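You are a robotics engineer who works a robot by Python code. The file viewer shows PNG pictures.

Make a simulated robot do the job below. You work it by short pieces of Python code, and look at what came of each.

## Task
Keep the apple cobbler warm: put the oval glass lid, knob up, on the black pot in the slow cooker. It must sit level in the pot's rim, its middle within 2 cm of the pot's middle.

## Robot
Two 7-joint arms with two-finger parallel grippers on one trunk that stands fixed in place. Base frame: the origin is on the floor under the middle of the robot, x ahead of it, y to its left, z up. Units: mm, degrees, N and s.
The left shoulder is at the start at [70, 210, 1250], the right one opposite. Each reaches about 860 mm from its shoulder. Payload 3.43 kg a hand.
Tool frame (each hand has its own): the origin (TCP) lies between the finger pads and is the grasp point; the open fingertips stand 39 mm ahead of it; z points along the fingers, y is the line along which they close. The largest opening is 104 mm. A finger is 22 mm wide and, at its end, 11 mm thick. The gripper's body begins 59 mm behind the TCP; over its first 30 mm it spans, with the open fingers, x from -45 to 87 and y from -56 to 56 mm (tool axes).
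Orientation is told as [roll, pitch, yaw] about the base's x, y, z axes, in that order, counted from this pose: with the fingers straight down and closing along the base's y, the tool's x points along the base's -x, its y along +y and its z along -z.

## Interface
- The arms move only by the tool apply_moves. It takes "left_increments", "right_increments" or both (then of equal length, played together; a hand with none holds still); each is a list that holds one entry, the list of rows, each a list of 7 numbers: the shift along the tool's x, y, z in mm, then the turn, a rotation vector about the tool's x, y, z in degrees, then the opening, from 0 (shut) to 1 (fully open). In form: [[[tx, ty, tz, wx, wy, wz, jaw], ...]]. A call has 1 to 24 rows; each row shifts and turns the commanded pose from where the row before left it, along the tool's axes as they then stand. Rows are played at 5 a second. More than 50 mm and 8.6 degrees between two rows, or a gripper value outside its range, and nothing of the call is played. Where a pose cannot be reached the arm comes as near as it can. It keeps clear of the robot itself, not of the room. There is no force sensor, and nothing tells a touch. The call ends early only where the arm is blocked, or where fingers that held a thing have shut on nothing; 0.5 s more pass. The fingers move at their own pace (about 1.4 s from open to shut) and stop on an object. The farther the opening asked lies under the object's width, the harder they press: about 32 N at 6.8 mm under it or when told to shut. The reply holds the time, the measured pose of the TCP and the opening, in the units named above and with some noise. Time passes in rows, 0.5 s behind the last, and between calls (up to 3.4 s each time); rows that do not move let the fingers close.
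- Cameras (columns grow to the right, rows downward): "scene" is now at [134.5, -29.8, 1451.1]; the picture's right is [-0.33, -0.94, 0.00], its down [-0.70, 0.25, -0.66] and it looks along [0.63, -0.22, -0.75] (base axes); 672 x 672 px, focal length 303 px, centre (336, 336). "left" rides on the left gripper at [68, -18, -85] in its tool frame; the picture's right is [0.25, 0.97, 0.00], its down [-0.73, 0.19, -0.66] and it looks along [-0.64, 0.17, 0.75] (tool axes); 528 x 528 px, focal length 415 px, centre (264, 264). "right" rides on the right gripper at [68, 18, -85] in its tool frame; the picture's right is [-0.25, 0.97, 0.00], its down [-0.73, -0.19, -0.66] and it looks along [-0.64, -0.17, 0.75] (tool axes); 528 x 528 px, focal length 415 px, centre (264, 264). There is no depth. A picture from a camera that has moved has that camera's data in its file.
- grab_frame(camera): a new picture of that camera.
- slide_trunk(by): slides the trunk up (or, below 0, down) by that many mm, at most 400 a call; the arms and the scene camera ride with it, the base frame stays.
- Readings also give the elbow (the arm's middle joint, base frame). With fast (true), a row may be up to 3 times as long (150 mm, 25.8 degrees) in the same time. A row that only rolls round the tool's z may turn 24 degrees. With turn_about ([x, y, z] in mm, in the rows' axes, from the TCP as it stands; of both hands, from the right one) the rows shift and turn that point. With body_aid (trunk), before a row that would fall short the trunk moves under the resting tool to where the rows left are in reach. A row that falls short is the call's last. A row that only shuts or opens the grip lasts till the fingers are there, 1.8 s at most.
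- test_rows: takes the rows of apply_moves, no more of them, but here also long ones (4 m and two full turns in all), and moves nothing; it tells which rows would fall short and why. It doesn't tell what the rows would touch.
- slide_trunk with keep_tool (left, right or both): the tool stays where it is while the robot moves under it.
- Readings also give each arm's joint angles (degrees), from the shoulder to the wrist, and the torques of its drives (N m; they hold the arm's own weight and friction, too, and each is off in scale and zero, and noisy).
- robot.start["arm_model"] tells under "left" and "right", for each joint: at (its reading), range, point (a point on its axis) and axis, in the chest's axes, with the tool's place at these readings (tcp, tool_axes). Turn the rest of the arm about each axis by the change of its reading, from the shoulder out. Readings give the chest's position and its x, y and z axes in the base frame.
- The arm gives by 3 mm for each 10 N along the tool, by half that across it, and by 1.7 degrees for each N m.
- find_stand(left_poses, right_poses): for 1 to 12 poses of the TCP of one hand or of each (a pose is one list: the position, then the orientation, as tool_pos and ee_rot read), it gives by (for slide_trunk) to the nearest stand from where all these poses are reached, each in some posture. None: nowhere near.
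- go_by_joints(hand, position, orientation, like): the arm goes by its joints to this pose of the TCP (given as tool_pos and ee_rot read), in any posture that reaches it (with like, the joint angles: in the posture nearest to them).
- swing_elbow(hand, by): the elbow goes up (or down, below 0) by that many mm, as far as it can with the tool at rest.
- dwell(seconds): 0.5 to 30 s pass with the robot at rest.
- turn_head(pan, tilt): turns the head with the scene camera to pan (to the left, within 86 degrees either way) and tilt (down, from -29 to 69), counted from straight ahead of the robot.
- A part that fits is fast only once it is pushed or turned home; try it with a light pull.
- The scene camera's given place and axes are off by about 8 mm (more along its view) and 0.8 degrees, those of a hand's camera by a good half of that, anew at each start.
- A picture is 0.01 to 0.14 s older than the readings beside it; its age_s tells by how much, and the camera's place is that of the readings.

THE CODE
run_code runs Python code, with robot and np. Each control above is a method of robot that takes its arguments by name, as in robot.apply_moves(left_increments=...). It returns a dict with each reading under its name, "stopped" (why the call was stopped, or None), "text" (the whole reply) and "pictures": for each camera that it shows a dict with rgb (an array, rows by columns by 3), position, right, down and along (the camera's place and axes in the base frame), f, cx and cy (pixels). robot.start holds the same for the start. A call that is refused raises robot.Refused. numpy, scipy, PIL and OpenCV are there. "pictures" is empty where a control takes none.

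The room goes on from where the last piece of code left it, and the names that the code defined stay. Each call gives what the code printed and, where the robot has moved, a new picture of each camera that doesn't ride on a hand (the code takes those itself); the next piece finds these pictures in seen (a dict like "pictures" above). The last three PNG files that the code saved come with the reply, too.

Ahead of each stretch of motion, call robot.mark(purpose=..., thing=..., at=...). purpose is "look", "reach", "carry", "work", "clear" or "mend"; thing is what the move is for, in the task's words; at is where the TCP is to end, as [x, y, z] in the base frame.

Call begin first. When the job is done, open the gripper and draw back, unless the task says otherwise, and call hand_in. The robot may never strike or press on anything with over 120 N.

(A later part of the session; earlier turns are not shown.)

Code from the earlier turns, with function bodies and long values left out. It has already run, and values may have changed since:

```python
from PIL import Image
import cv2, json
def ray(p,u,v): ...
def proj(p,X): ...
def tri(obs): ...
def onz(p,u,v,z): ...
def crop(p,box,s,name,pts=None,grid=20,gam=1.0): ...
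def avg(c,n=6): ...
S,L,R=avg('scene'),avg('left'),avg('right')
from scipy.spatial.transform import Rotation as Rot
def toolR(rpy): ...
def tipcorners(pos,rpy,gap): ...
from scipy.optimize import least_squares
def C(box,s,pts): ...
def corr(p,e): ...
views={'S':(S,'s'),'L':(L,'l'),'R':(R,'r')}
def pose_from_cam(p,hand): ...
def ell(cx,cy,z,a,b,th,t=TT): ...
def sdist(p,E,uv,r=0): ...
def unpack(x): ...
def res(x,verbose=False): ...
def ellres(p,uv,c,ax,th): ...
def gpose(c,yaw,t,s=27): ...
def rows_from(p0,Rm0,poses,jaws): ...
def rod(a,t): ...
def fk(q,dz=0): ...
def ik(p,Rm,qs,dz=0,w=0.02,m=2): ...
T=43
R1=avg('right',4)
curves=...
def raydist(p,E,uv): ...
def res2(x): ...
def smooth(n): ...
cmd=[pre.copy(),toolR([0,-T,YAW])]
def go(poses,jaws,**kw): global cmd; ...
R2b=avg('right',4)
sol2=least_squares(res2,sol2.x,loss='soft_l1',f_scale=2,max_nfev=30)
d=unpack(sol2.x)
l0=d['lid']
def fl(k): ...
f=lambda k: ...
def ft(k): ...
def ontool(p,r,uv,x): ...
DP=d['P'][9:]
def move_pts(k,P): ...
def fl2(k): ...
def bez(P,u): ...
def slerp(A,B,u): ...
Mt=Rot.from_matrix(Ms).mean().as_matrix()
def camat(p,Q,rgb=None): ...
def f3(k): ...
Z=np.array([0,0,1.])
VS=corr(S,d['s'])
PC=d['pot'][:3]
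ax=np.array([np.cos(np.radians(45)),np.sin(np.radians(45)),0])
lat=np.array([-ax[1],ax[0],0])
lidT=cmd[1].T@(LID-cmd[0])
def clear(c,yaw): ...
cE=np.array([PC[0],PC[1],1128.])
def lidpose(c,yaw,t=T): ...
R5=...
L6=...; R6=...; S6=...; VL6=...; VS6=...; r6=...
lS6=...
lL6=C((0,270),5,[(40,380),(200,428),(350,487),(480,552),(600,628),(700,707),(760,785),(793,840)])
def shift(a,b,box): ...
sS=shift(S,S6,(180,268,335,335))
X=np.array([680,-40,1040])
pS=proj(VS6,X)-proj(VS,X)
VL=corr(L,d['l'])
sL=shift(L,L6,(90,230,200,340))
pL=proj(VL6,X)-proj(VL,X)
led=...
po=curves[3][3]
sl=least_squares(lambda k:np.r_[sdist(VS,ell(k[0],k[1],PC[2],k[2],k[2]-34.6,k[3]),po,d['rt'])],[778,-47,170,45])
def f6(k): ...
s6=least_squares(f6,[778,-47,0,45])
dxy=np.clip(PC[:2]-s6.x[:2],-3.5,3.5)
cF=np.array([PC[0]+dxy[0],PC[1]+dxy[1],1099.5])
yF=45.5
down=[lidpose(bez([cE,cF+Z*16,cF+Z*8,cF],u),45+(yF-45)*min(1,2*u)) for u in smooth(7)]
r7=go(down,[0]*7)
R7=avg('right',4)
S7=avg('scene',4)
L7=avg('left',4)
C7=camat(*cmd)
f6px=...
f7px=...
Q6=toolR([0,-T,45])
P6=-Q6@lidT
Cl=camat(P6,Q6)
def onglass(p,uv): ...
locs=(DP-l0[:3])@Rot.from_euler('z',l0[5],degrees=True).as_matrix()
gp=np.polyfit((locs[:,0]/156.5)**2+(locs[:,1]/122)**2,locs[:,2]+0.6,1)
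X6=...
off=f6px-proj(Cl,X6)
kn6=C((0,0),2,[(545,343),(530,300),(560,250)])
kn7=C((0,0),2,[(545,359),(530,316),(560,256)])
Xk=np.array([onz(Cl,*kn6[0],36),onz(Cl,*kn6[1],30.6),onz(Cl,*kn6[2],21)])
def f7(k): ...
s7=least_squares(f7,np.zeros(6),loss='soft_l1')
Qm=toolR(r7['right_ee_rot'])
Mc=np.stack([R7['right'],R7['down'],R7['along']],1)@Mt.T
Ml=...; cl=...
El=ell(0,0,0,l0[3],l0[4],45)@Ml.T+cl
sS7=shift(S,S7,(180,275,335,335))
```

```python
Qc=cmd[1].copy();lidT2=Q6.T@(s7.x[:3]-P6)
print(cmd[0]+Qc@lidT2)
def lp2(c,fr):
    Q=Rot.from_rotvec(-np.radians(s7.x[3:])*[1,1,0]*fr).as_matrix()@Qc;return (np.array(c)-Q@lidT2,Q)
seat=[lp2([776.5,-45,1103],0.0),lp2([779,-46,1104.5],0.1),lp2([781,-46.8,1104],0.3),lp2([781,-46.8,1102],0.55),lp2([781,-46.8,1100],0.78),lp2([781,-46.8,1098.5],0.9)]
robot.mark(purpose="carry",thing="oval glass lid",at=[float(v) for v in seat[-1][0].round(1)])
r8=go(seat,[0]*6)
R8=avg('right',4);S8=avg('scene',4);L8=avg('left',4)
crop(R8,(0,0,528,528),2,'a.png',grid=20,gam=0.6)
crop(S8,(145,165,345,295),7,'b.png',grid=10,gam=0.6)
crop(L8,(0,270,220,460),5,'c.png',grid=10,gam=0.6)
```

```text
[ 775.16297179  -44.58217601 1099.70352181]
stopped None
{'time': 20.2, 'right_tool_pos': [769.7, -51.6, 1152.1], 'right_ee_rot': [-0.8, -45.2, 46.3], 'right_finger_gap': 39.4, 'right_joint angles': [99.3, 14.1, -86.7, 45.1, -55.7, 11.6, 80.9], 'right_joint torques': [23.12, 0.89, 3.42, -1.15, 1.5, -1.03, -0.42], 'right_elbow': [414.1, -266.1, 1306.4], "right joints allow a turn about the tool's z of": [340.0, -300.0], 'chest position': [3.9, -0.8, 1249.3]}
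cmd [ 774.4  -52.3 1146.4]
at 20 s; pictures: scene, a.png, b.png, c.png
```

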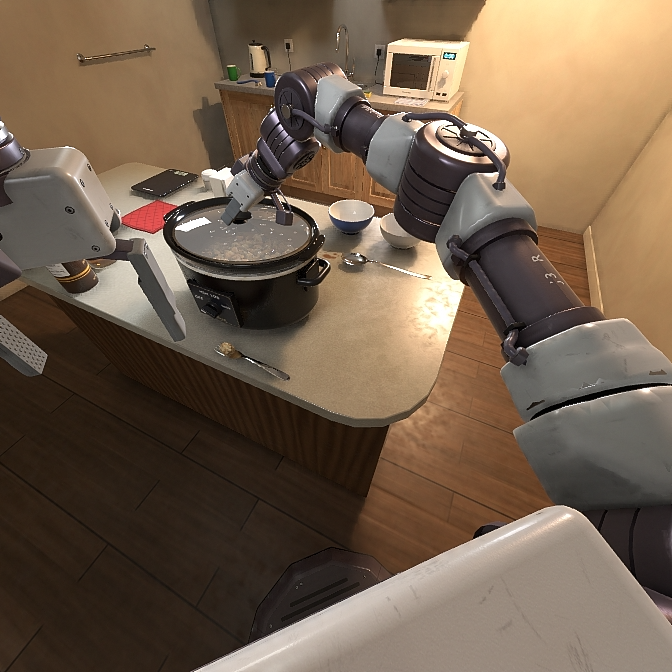

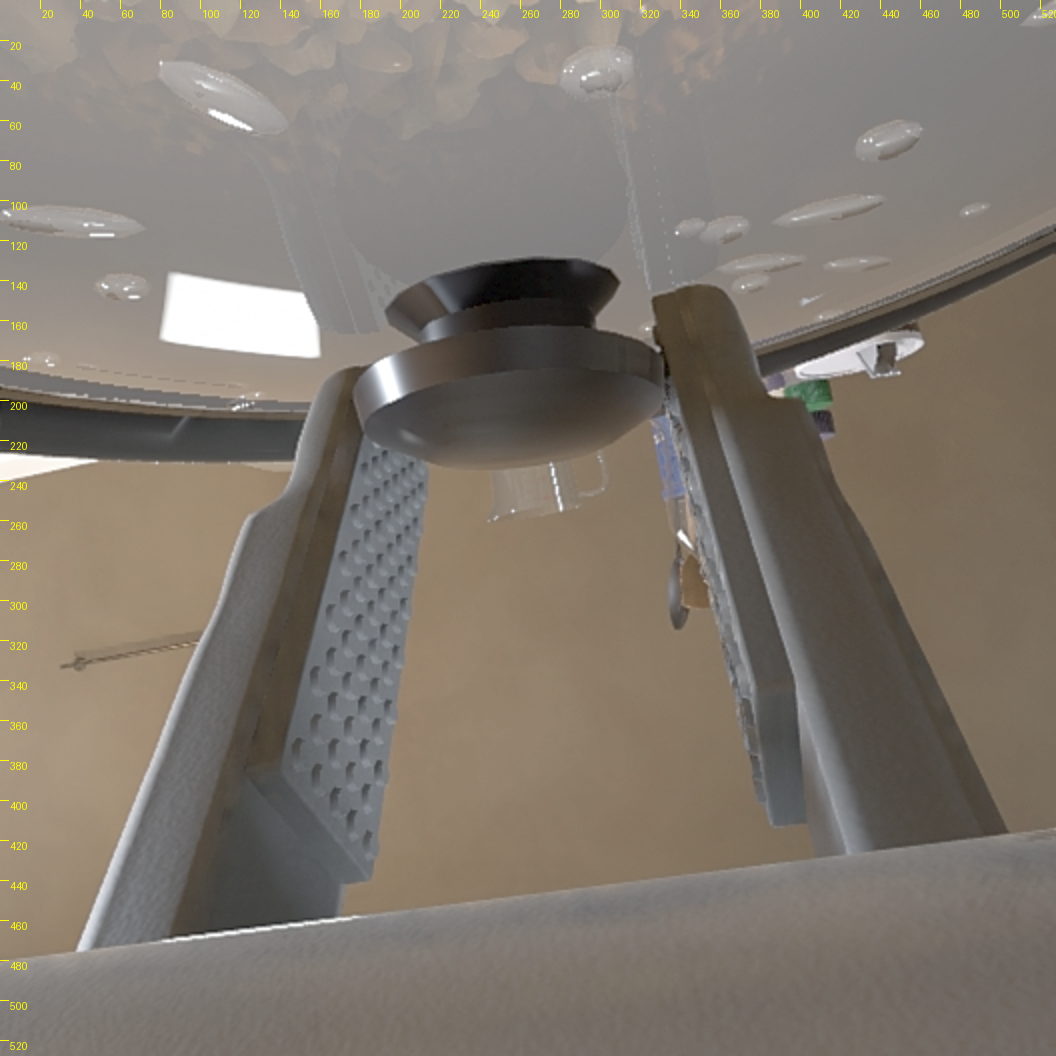

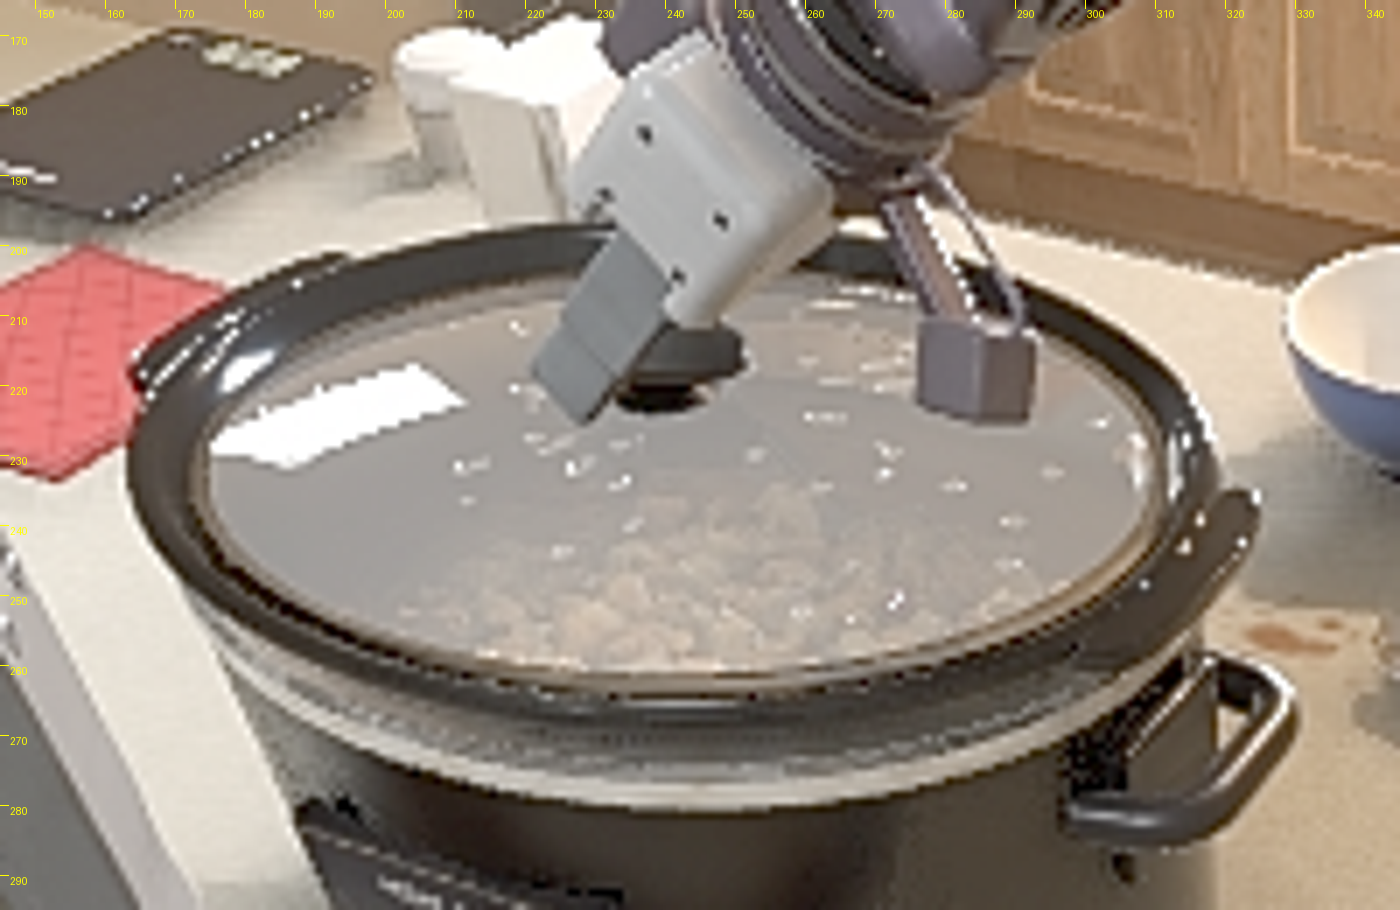

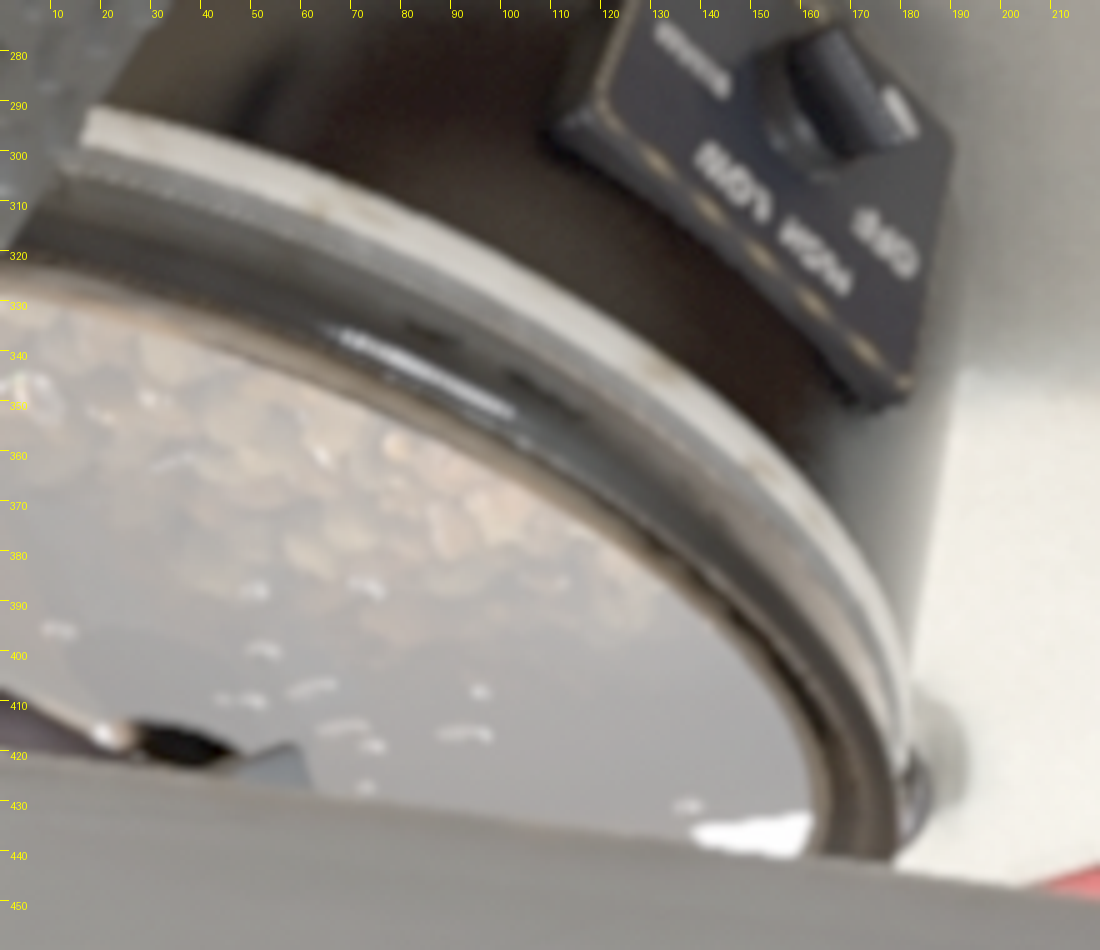

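```python
f8px=C((0,0),2,[(223,98),(598,72),(889,140),(830,210),(975,210),(857,264),(762,264),(750,285),(690,228),(725,230),(281,299),(122,287),(73,221),(41,359)])
kn8=C((0,0),2,[(545,369),(530,326),(560,258)])
def inhand(fpx,kn):
    def f(k):
        M=Rot.from_rotvec(np.radians(k[3:])).as_matrix()
        return np.r_[(proj(Cl,X6@M.T+k[:3])+off-fpx).ravel(),(proj(Cl,Xk@M.T+k[:3])-kn)[:,1]]
    s=least_squares(f,np.zeros(6),loss='soft_l1');print('in hand',s.x.round(2),'max res',np.abs(s.fun).max().round(1));return s.x
def world(k,r,Rp):
    Qm=toolR(r['right_ee_rot']);Mc=np.stack([Rp['right'],Rp['down'],Rp['along']],1)@Mt.T
    for Qx,Px in ((Qm,np.array(r['right_tool_pos'])),(Mc,Rp['position']-Mc@[68,18,-85])):
        A=Qx@Q6.T;Ml=A@Rot.from_rotvec(np.radians(k[3:])).as_matrix();cl=Px+A@(k[:3]-P6)
        print('lid centre',cl.round(1),'normal',Ml[:,2].round(3),'tilt',np.degrees(np.arccos(min(1,Ml[2,2]))).round(1),'yaw',45+np.degrees(np.arctan2(Ml[1,0],Ml[0,0])).round(1))
    return cl,Ml
k8=inhand(f8px,kn8);cl8,Ml8=world(k8,r8,R8);world(np.zeros(6),r6,R6)
def two(p,b1,b2,s,name,gam=0.7):
    crop(p,b1,s,'/tmp/t1.png',grid=10,gam=gam);crop(p,b2,s,'/tmp/t2.png',grid=10,gam=gam)
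    a=Image.open('/tmp/t1.png');b=Image.open('/tmp/t2.png');im=Image.new('RGB',(max(a.width,b.width),a.height+b.height));im.paste(a,(0,0));im.paste(b,(0,a.height));im.save(name)
two(R8,(0,170,160,250),(368,100,528,200),6,'a.png')
two(R6,(0,160,160,240),(368,70,528,200),6,'b.png',gam=1.2)
crop(R1,(140,280,420,390),5,'c.png',grid=10,gam=0.7)
```

```text
in hand [-2.67 -0.16  0.19 -0.58  5.06 -0.15] max res 4.3
lid centre [ 774.4  -45.4 1104.2] normal [ 0.054 -0.009  0.998] tilt 3.2 yaw 45.6
lid centre [ 773.9  -45.3 1104.6] normal [ 0.057 -0.008  0.998] tilt 3.3 yaw 45.7
lid centre [ 777.1  -48.6 1127.4] normal [0. 0. 1.] tilt 0.0 yaw 45.1
lid centre [ 776.1  -47.2 1126.8] normal [0. 0. 1.] tilt 0.0 yaw 45.0
at 20 s; pictures: t2.png, b.png, c.png
```

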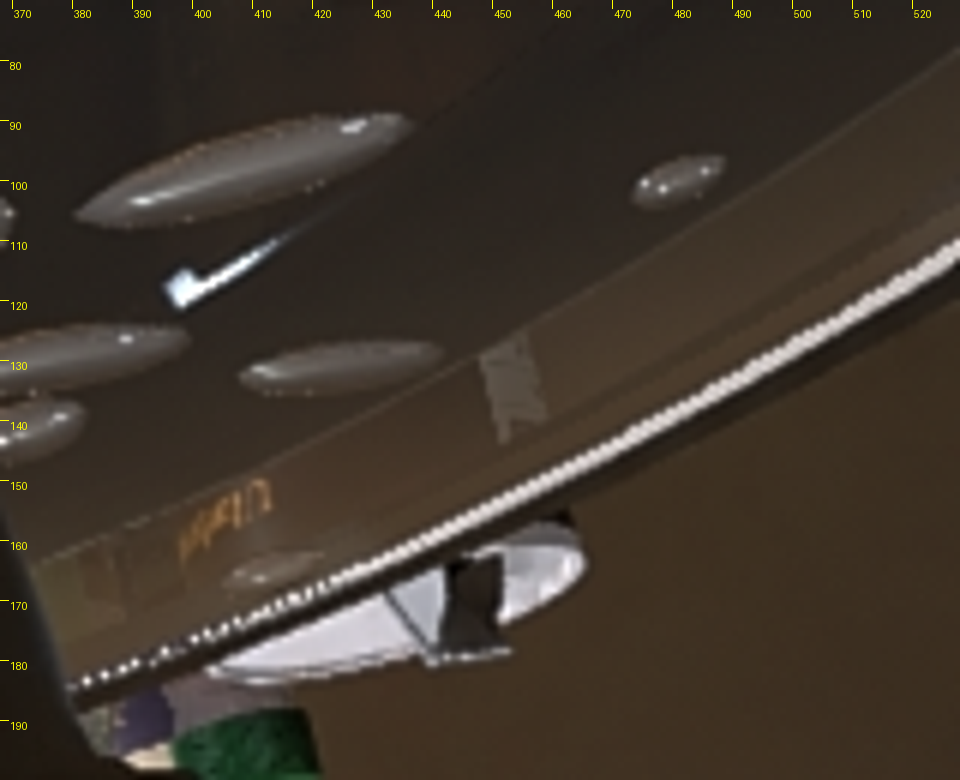

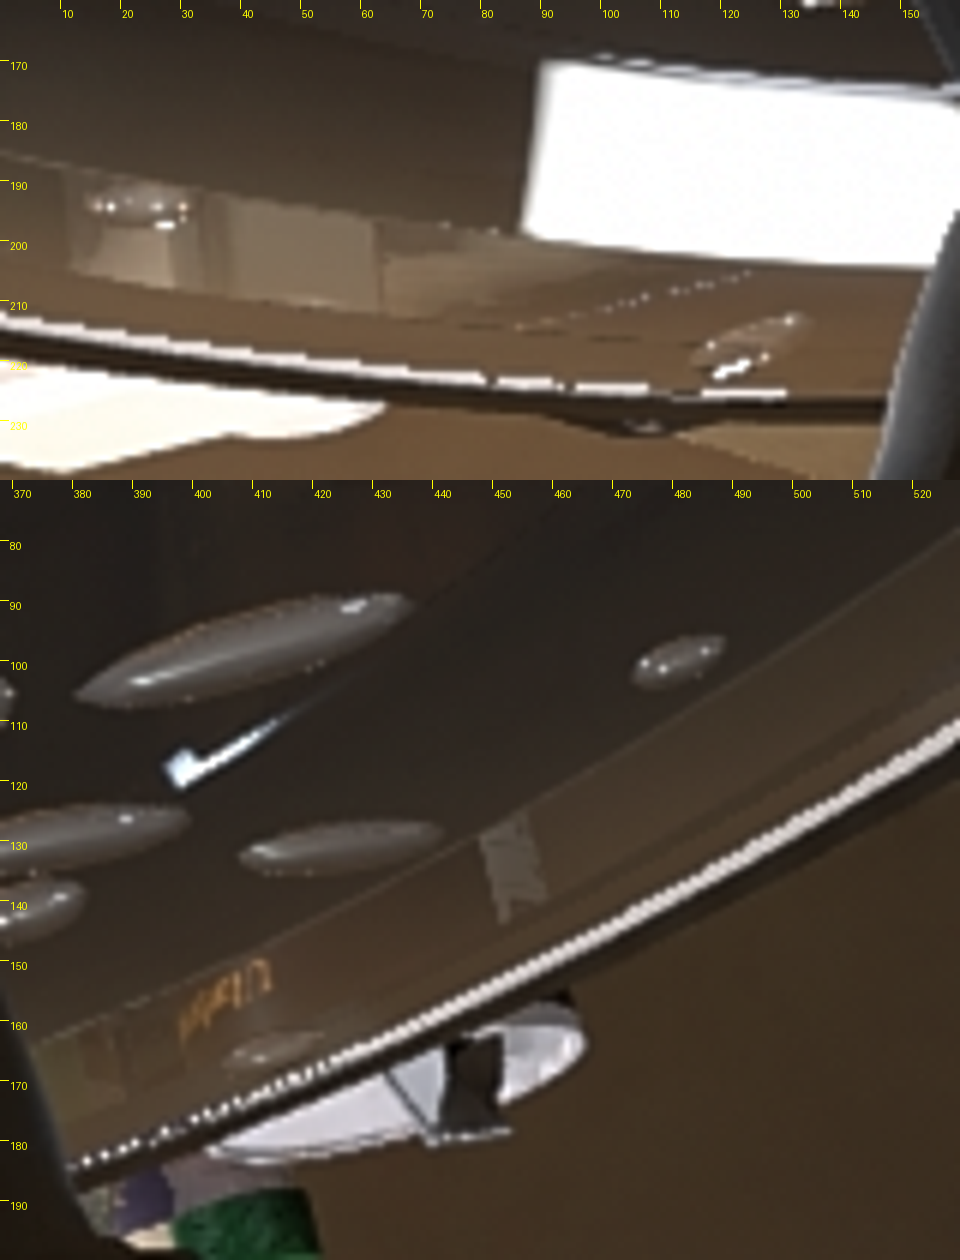

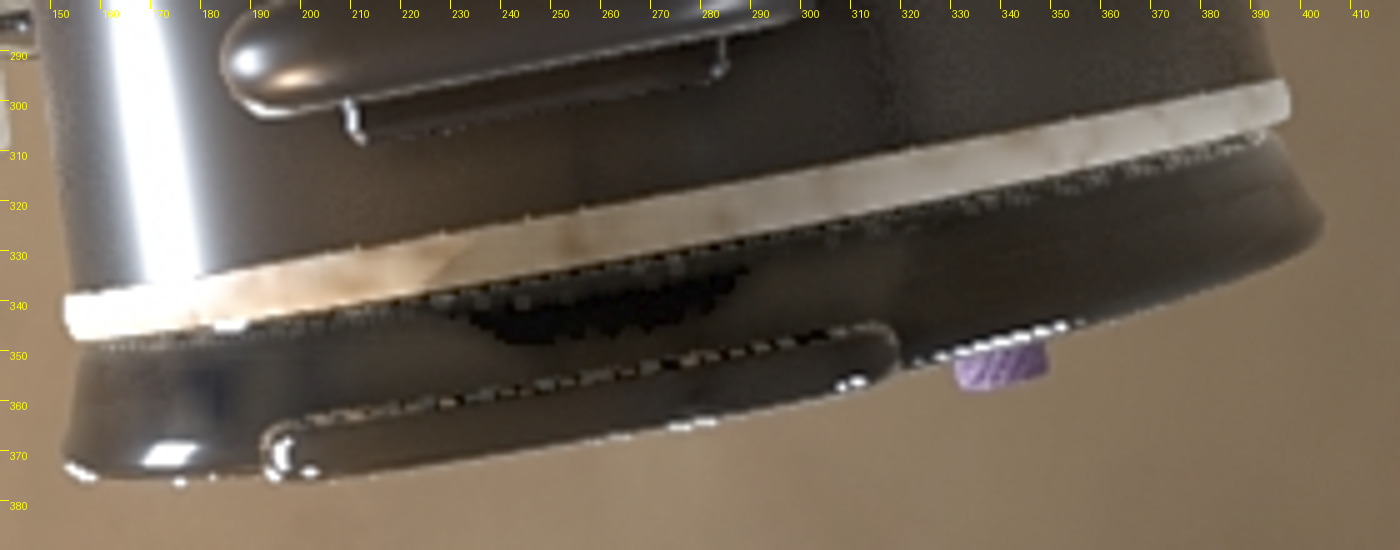

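```python
HV={'R2':R2b,'R5':R5,'R6':R6,'R8':R8}
ex=[('R6','pot',1,np.vstack([C((0,160),6,[(0,152),(200,192),(380,222),(500,233),(700,257),(930,268)]),C((368,70),6,[(40,560),(200,497),(450,362),(600,280),(800,158),(955,50)])])),
('R8','pot',1,C((0,0),2,[(0,454),(100,460),(200,463),(290,462),(765,375),(850,343),(930,312),(1000,275),(1055,243)])),
('R2','band',0,C((0,0),2,[(305,835),(340,853),(420,859),(520,854),(620,835),(720,806),(790,772),(822,742)])),
('R2','pot',-1,C((0,0),2,[(843,803),(830,838),(294,910)])),
('R5','band',0,C((0,0),2,[(396,752),(430,765),(500,768),(600,760),(700,744),(745,733)])),
('R5','pot',-1,C((0,0),2,[(392,815),(410,838),(470,852),(520,855)])),
('R1','pot',-1,C((140,280),5,[(62,460),(100,480),(180,484),(250,480),(930,366),(1100,318),(1200,288),(1290,253),(1325,220)]))]
bandR1=C((140,280),5,[(65,298),(300,259),(500,226),(700,191),(900,152),(1100,114),(1286,81)])
n0=len(sol2.x);vn=['S','L','R','R1','R2','R5','R6','R8']
base_views={'S':(S,'s'),'L':(L,'l'),'R':(R,'r'),'R1':(R1,'r')}
def res3(x,verbose=False):
    dd=unpack(x[:n0]);N=dict(zip(vn,x[n0:n0+48].reshape(8,6)));k=x[n0+48:]
    for v,(p,c) in base_views.items():views[v]=(corr(p,N[v]),c)
    o=[res(x[:n0]),(x[n0:n0+48].reshape(8,6)/[.7,.7,.7,.12,.12,.12]).ravel()]
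    VV={v:corr(corr(p,N[v]),dd['r']) for v,p in {**HV,'R1':R1}.items()}
    for v,n,sg,uv in ex:
        e=sdist(VV[v],ell(*dd[n]),uv,sg*dd['rt']);o.append(e/0.9)
        if verbose:print(v,n,e.round(1))
    o.append([raydist(VV['R1'],ell(*dd['band']),uv)/0.7 for uv in bandR1])
    E=ell(k[0],k[1],k[2],dd['lid'][3]+k[4],dd['lid'][4]+k[4],k[3])
    e1=sdist(corr(views['S'][0],dd['s']),E,lS6-sS);e2=sdist(corr(views['L'][0],dd['l']),E,lL6-sL)
    o+=[e1/0.7,e2/0.9,(k-[776.5,-48,1127.2,45,0])/[1.7,1.7,1.2,1.2,1.5]]
    if verbose:print(e1.round(1),e2.round(1),k.round(1))
    return np.concatenate(o)
import time;t0=time.time()
sol3=least_squares(res3,np.r_[sol2.x,np.zeros(48),776.5,-48,1127.2,45,0],loss='soft_l1',f_scale=2,max_nfev=12,x_scale='jac');d3=unpack(sol3.x[:n0]);res3(sol3.x,True)
sd=unpack(np.sqrt(np.diag(np.linalg.inv(sol3.jac.T@sol3.jac)))[:n0])
for kk in d3:
    if kk!='P':print(kk,np.round(d3[kk],2),np.round(sd[kk],2))
print(time.time()-t0)
two(R8,(0,170,160,250),(368,100,528,200),6,'a.png')
```

```text
R6 pot [-1.  -0.4  0.1 -0.5  0.5  0.9  0.1  0.9 -0.6 -0.2  0.2 -0.2]
R8 pot [ 0.1 -0.1  0.2  0.4  0.3  0.1  1.4 -0.5 -2.3]
R2 band [ 4.6  3.   1.4 -1.1 -1.2 -1.2  0.2  0.5]
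R2 pot [ 1.2 -0.7 -2.1]
R5 band [ 1.   2.2  0.3 -0.8 -1.2 -0.4]
R5 pot [-0.7 -0.5  0.7  0.6]
R1 pot [-0.8 -0.6 -0.6 -0.6  0.   1.2  1.2  1.1  0.6]
[ 0.  -0.4  0.4  0.4  0.3  0.5  0.2 -0.1  0.5 -0.4 -0.4  0.2  0.5  0.4
  0.3  0.7  0.7  0.5  0.4  0.1  0.  -0.3 -0.   0.1] [-0.5 -0.5 -0.4 -0.3 -0.3  0.3 -0.5  0.4] [ 776.3  -49.9 1128.    43.8    2.7]
s [ 5.74 -2.1   4.41 -0.81  0.13 -0.03] [1.63 1.33 1.18 0.16 0.19 0.15]
l [ 1.18 -0.67  0.11  0.42  0.68 -0.47] [1.   1.12 1.45 0.19 0.2  0.16]
r [0.51 1.64 3.15 0.42 0.09 0.18] [0.81 0.93 1.11 0.12 0.15 0.1 ]
lid [ 516.79 -236.56  911.37  156.46  121.83   47.36] [1.02 0.78 1.23 0.5  0.4  0.38]
pot [ 778.82  -47.25 1103.37  171.13  135.2    44.03] [1.48 0.9  1.08 1.05 0.57 0.69]
rt 5.08 0.28
zt 908.47 2.64
g 52.9 0.41
tz 39.06 0.84
band [ 778.82  -47.25 1075.01  173.47  136.44   44.03] [1.48 0.9  1.06 1.08 0.65 0.69]
13.903252363204956
at 20 s; pictures: t1.png, t2.png, a.png
```

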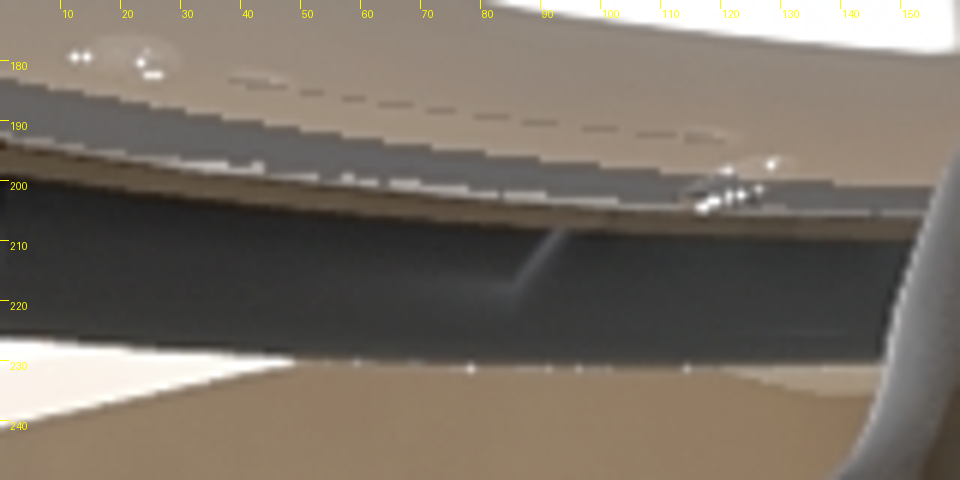

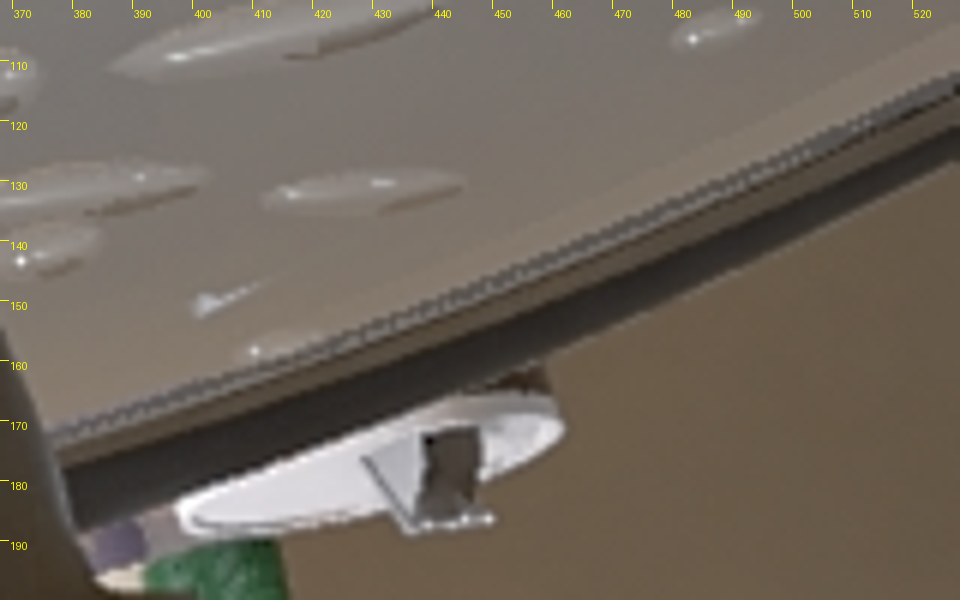

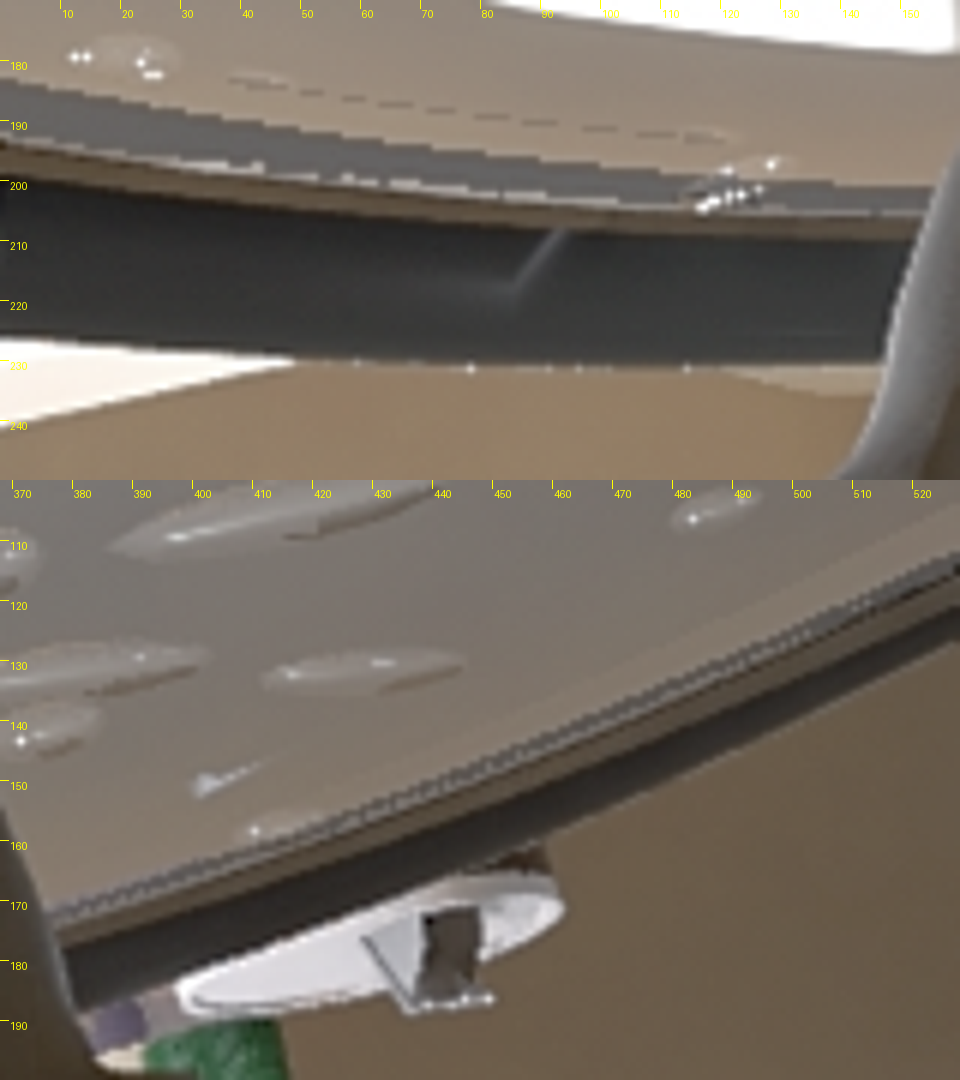

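```python
lidT3=Q6.T@(k8[:3]-P6)
Mrel=Rot.from_rotvec(np.radians(k8[3:])).as_matrix()
Mnow=cmd[1]@Q6.T@Mrel;rv=np.degrees(Rot.from_matrix(Mnow).as_rotvec());print('lid rot under cmd',rv,'about long',rv@ax,'about short',rv@lat)
Qa=cmd[1].copy();Qb=Rot.from_rotvec(-np.radians((rv@lat)*lat+0.7*rv[2]*Z)).as_matrix()@Qa
ca=cmd[0]+Qa@lidT3;cb=np.array([780,-46.8,1117.])
up=[]
for u in smooth(5):
    Q=slerp(Qa,Qb,u*u);up.append((bez([ca,[776,-46,1108],cb],u)-Q@lidT3,Q))
robot.mark(purpose="mend",thing="oval glass lid",at=[float(v) for v in up[-1][0].round(1)])
r9=go(up,[0]*5)
R9=avg('right',4);S9=avg('scene',4);L9=avg('left',4)
crop(R9,(0,0,528,528),2,'a.png',grid=20,gam=0.9)
crop(S9,(145,165,345,295),7,'b.png',grid=10,gam=0.6)
crop(L9,(0,270,220,460),5,'c.png',grid=10,gam=0.6)
```

```text
lid rot under cmd [-0.43892957  2.53407644  0.34297168] about long 1.4814925622337325 about short 2.1022327082303653
stopped None
{'time': 21.7, 'right_tool_pos': [772.3, -53.5, 1163.8], 'right_ee_rot': [-2.2, -46.8, 46.7], 'right_finger_gap': 39.4, 'right_joint angles': [99.5, 16.1, -84.9, 49.0, -55.0, 8.8, 81.9], 'right_joint torques': [30.97, -0.12, 8.13, -0.57, 3.11, 0.31, -0.01], 'right_elbow': [412.8, -279.3, 1309.9], "right joints allow a turn about the tool's z of": [340.0, -300.0], 'chest position': [5.7, -0.1, 1247.8]}
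cmd [ 773.5  -53.3 1164.7]
at 22 s; pictures: scene, a.png, b.png, c.png
```

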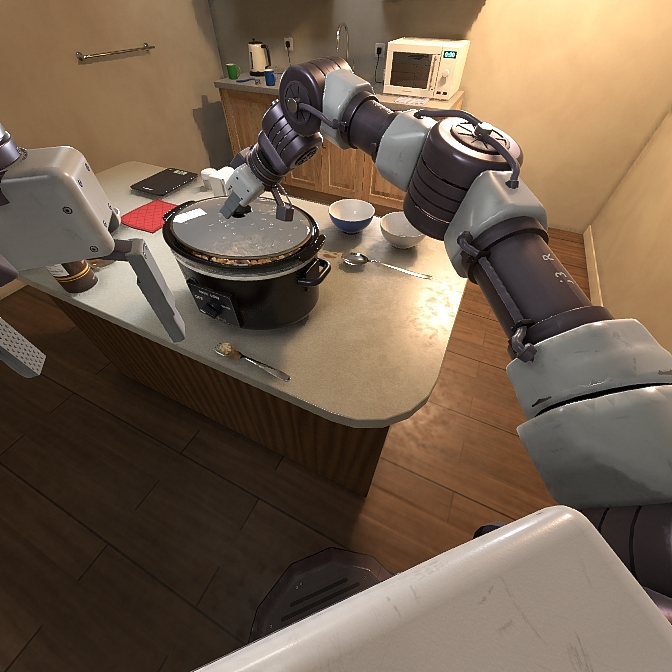

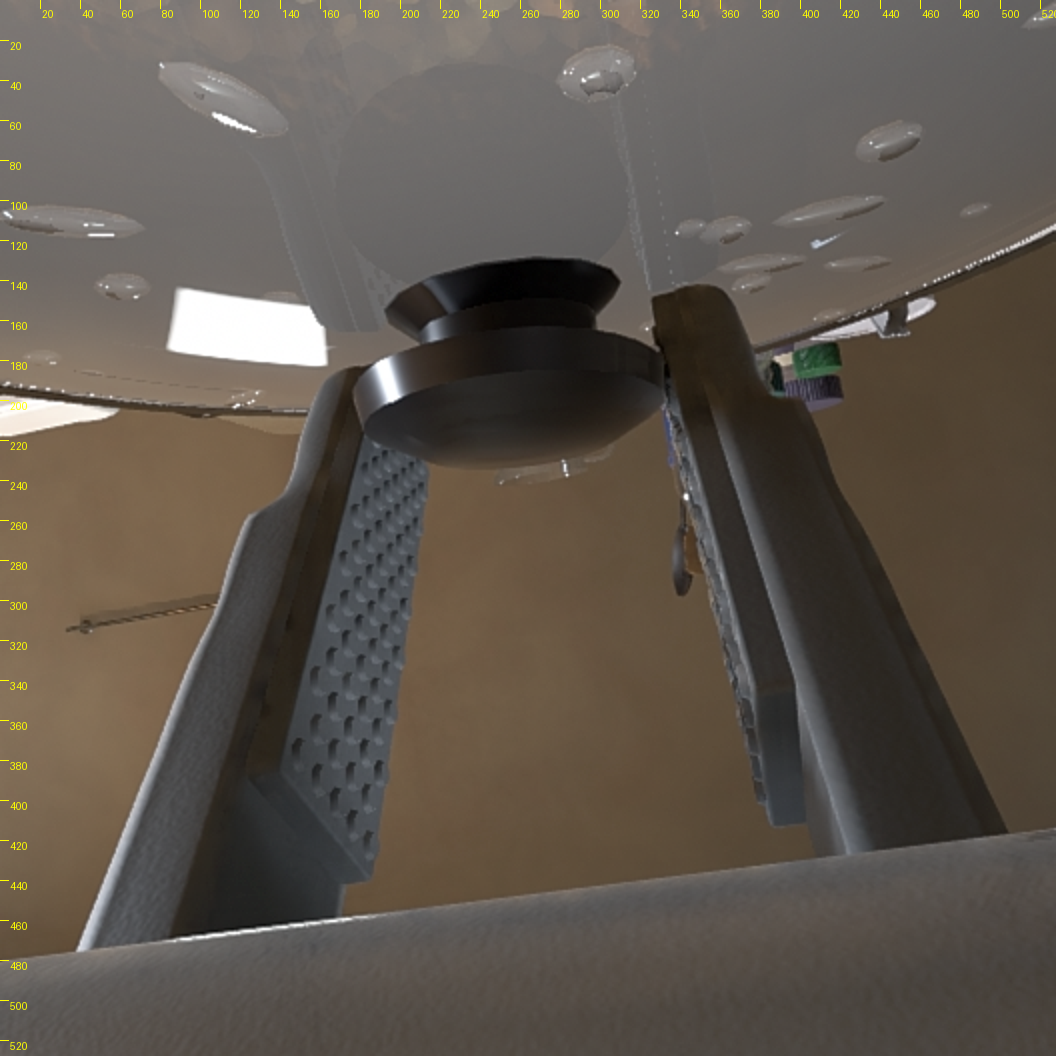

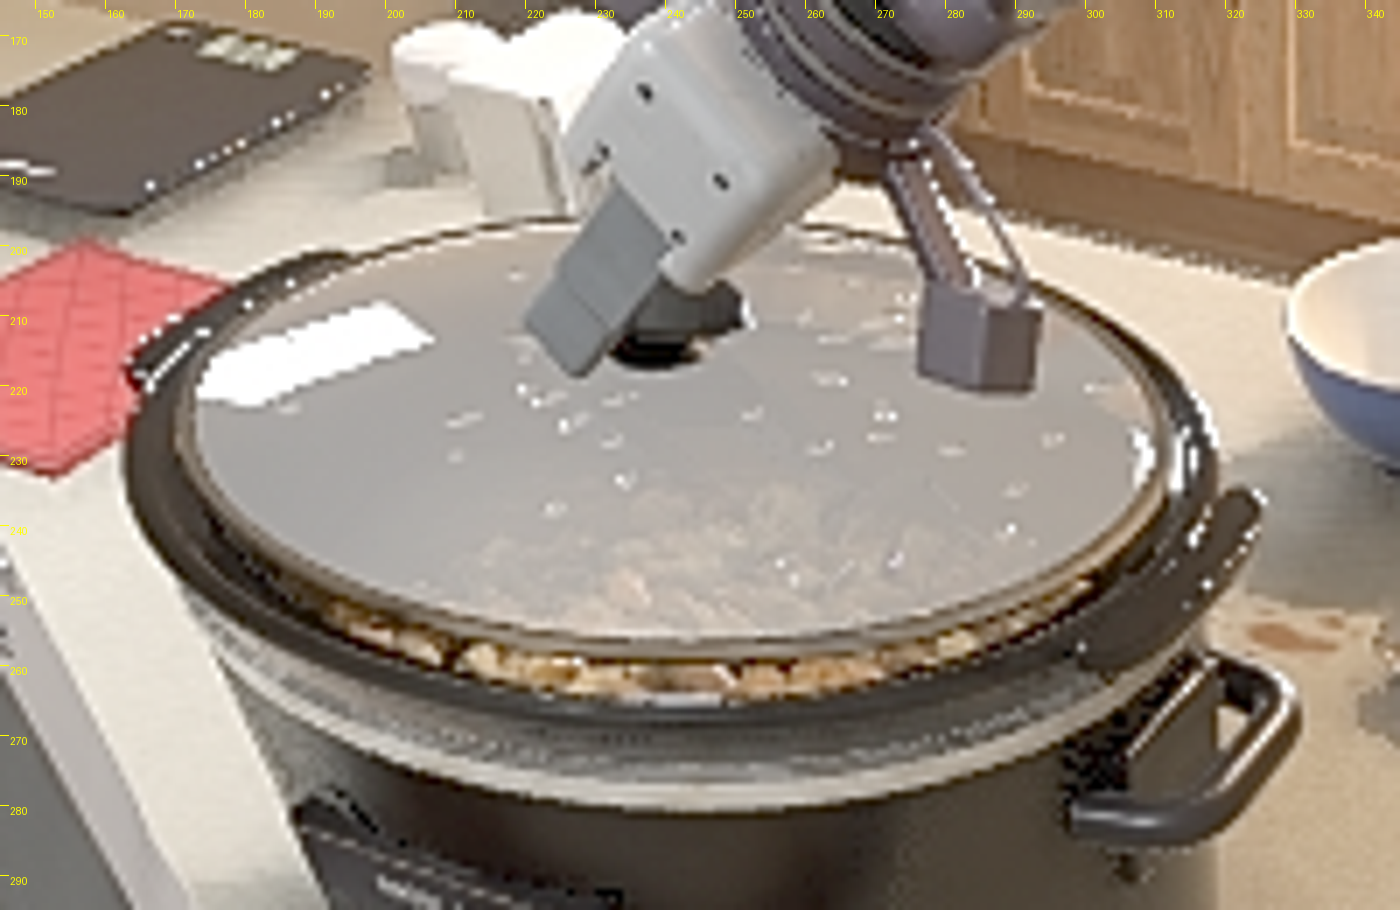

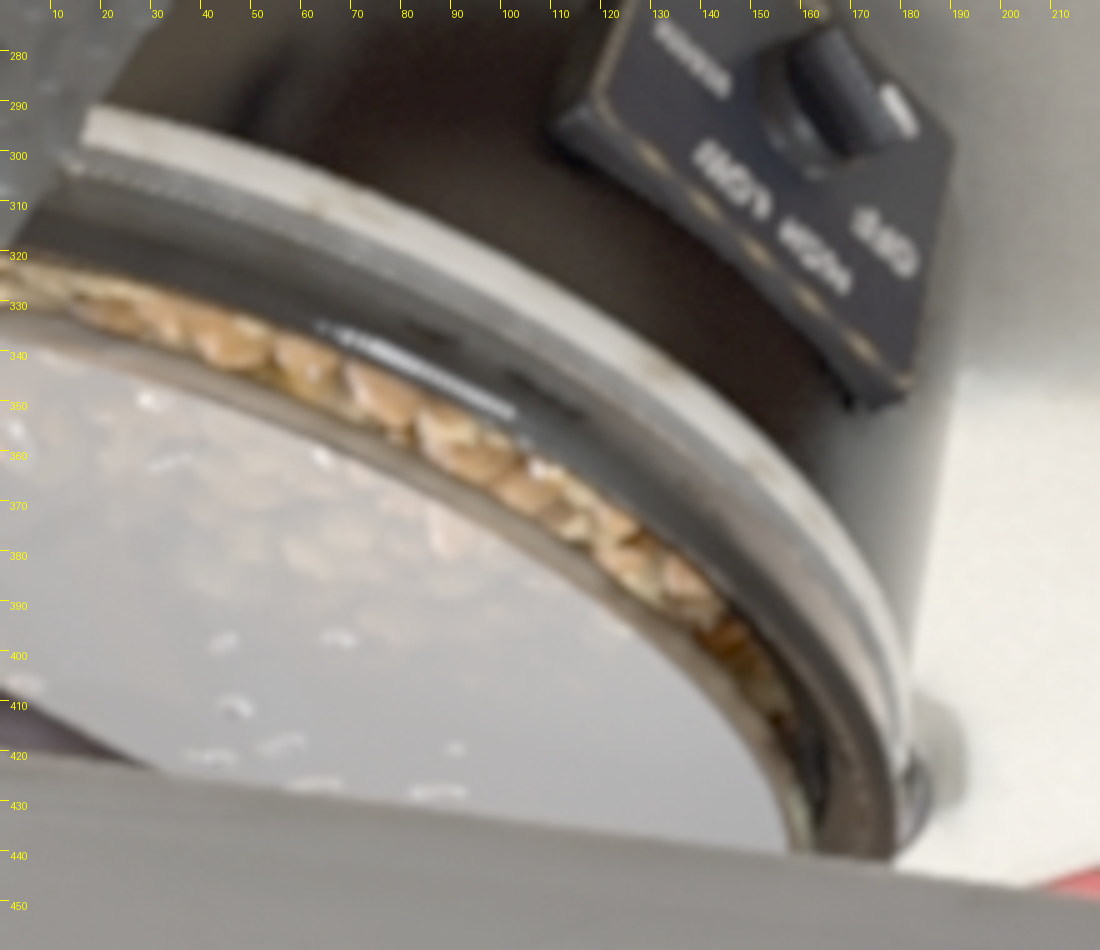

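```python
world(k8,r9,R9)
Qa=cmd[1].copy();Qb=Rot.from_euler('z',0.3,degrees=True).as_matrix()@Mrel.T@Q6
ca=cmd[0]+Qa@lidT3;cb=np.array([781.3,-46.5,1100.])
dn=[]
for u in smooth(7):
    Q=slerp(Qa,Qb,min(1,2.5*u));dn.append((bez([ca,cb+Z*12,cb+Z*6,cb],u)-Q@lidT3,Q))
robot.mark(purpose="carry",thing="oval glass lid",at=[float(v) for v in dn[-1][0].round(1)])
r10=go(dn,[0]*7)
R10=avg('right',4);S10=avg('scene',4);L10=avg('left',4)
def track(Ra,Rb,px):
    g=lambda p:cv2.cvtColor(p['rgb'],cv2.COLOR_RGB2GRAY).astype(np.float32)
    A,B=[np.clip(g(p)-cv2.GaussianBlur(g(p),(0,0),5),-12,12) for p in (Ra,Rb)];A=np.pad(A,60);B=np.pad(B,60);o=[]
    for u,v in px:
        x,y=int(u)+60,int(v)+60;t=A[y-9:y+10,x-20:x+21];m=cv2.matchTemplate(B[y-24:y+25,x-30:x+31],t,cv2.TM_CCOEFF_NORMED)
        m2=cv2.resize(m,None,fx=5,fy=5,interpolation=cv2.INTER_CUBIC);j,i=np.unravel_index(m2.argmax(),m2.shape);o.append([(i-2)/5-10,(j-2)/5-15])
    return np.array(o)
sh=track(R9,R10,np.vstack([f8px,kn8]));print(sh.round(1).tolist())
k10=inhand(f8px+sh[:14],kn8+sh[14:]);cl10,Ml10=world(k10,r10,R10)
crop(R10,(0,0,528,528),2,'a.png',grid=20,gam=0.8)
crop(S10,(145,165,345,295),7,'b.png',grid=10,gam=0.6)
crop(L10,(0,270,220,460),5,'c.png',grid=10,gam=0.6)
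```

```text
lid centre [ 778.6  -47.  1116.1] normal [ 0.023 -0.018  1.   ] tilt 1.7 yaw 45.1
lid centre [ 777.6  -47.7 1116.4] normal [ 0.023 -0.019  1.   ] tilt 1.6 yaw 45.1
stopped None
{'time': 24.1, 'right_tool_pos': [774.8, -52.9, 1146.6], 'right_ee_rot': [-4.2, -46.9, 48.4], 'right_finger_gap': 39.4, 'right_joint angles': [97.8, 16.4, -85.0, 50.5, -53.3, 6.7, 81.2], 'right_joint torques': [31.16, -0.54, 7.85, -0.28, 3.12, 0.21, 0.0], 'right_elbow': [417.1, -281.2, 1300.5], "right joints allow a turn about the tool's z of": [340.0, -300.0], 'chest position': [5.6, -0.3, 1247.8]}
cmd [ 774.   -52.2 1147.7]
[[-0.2, -1.0], [-0.2, -0.6], [-0.2, -0.2], [-0.2, 0.0], [0.0, 0.2], [-0.4, 0.4], [0.4, 0.0], [0.2, 0.2], [0.0, 0.0], [0.0, 0.0], [0.8, 2.2], [-0.2, -0.2], [-2.0, -0.6], [-10.4, 4.4], [-5.0, 0.0], [-3.4, -0.2], [-0.4, -0.2]]
in hand [-2.94 -0.65  0.57 -0.66  4.76 -0.45] max res 6.3
lid centre [ 781.7  -47.6 1099.3] normal [-0.001 -0.002  1.   ] tilt 0.2 yaw 45.0
lid centre [ 778.7  -46.7 1098.7] normal [0.001 0.    1.   ] tilt 0.4 yaw 44.9
at 24 s; pictures: scene, a.png, b.png, c.png
```

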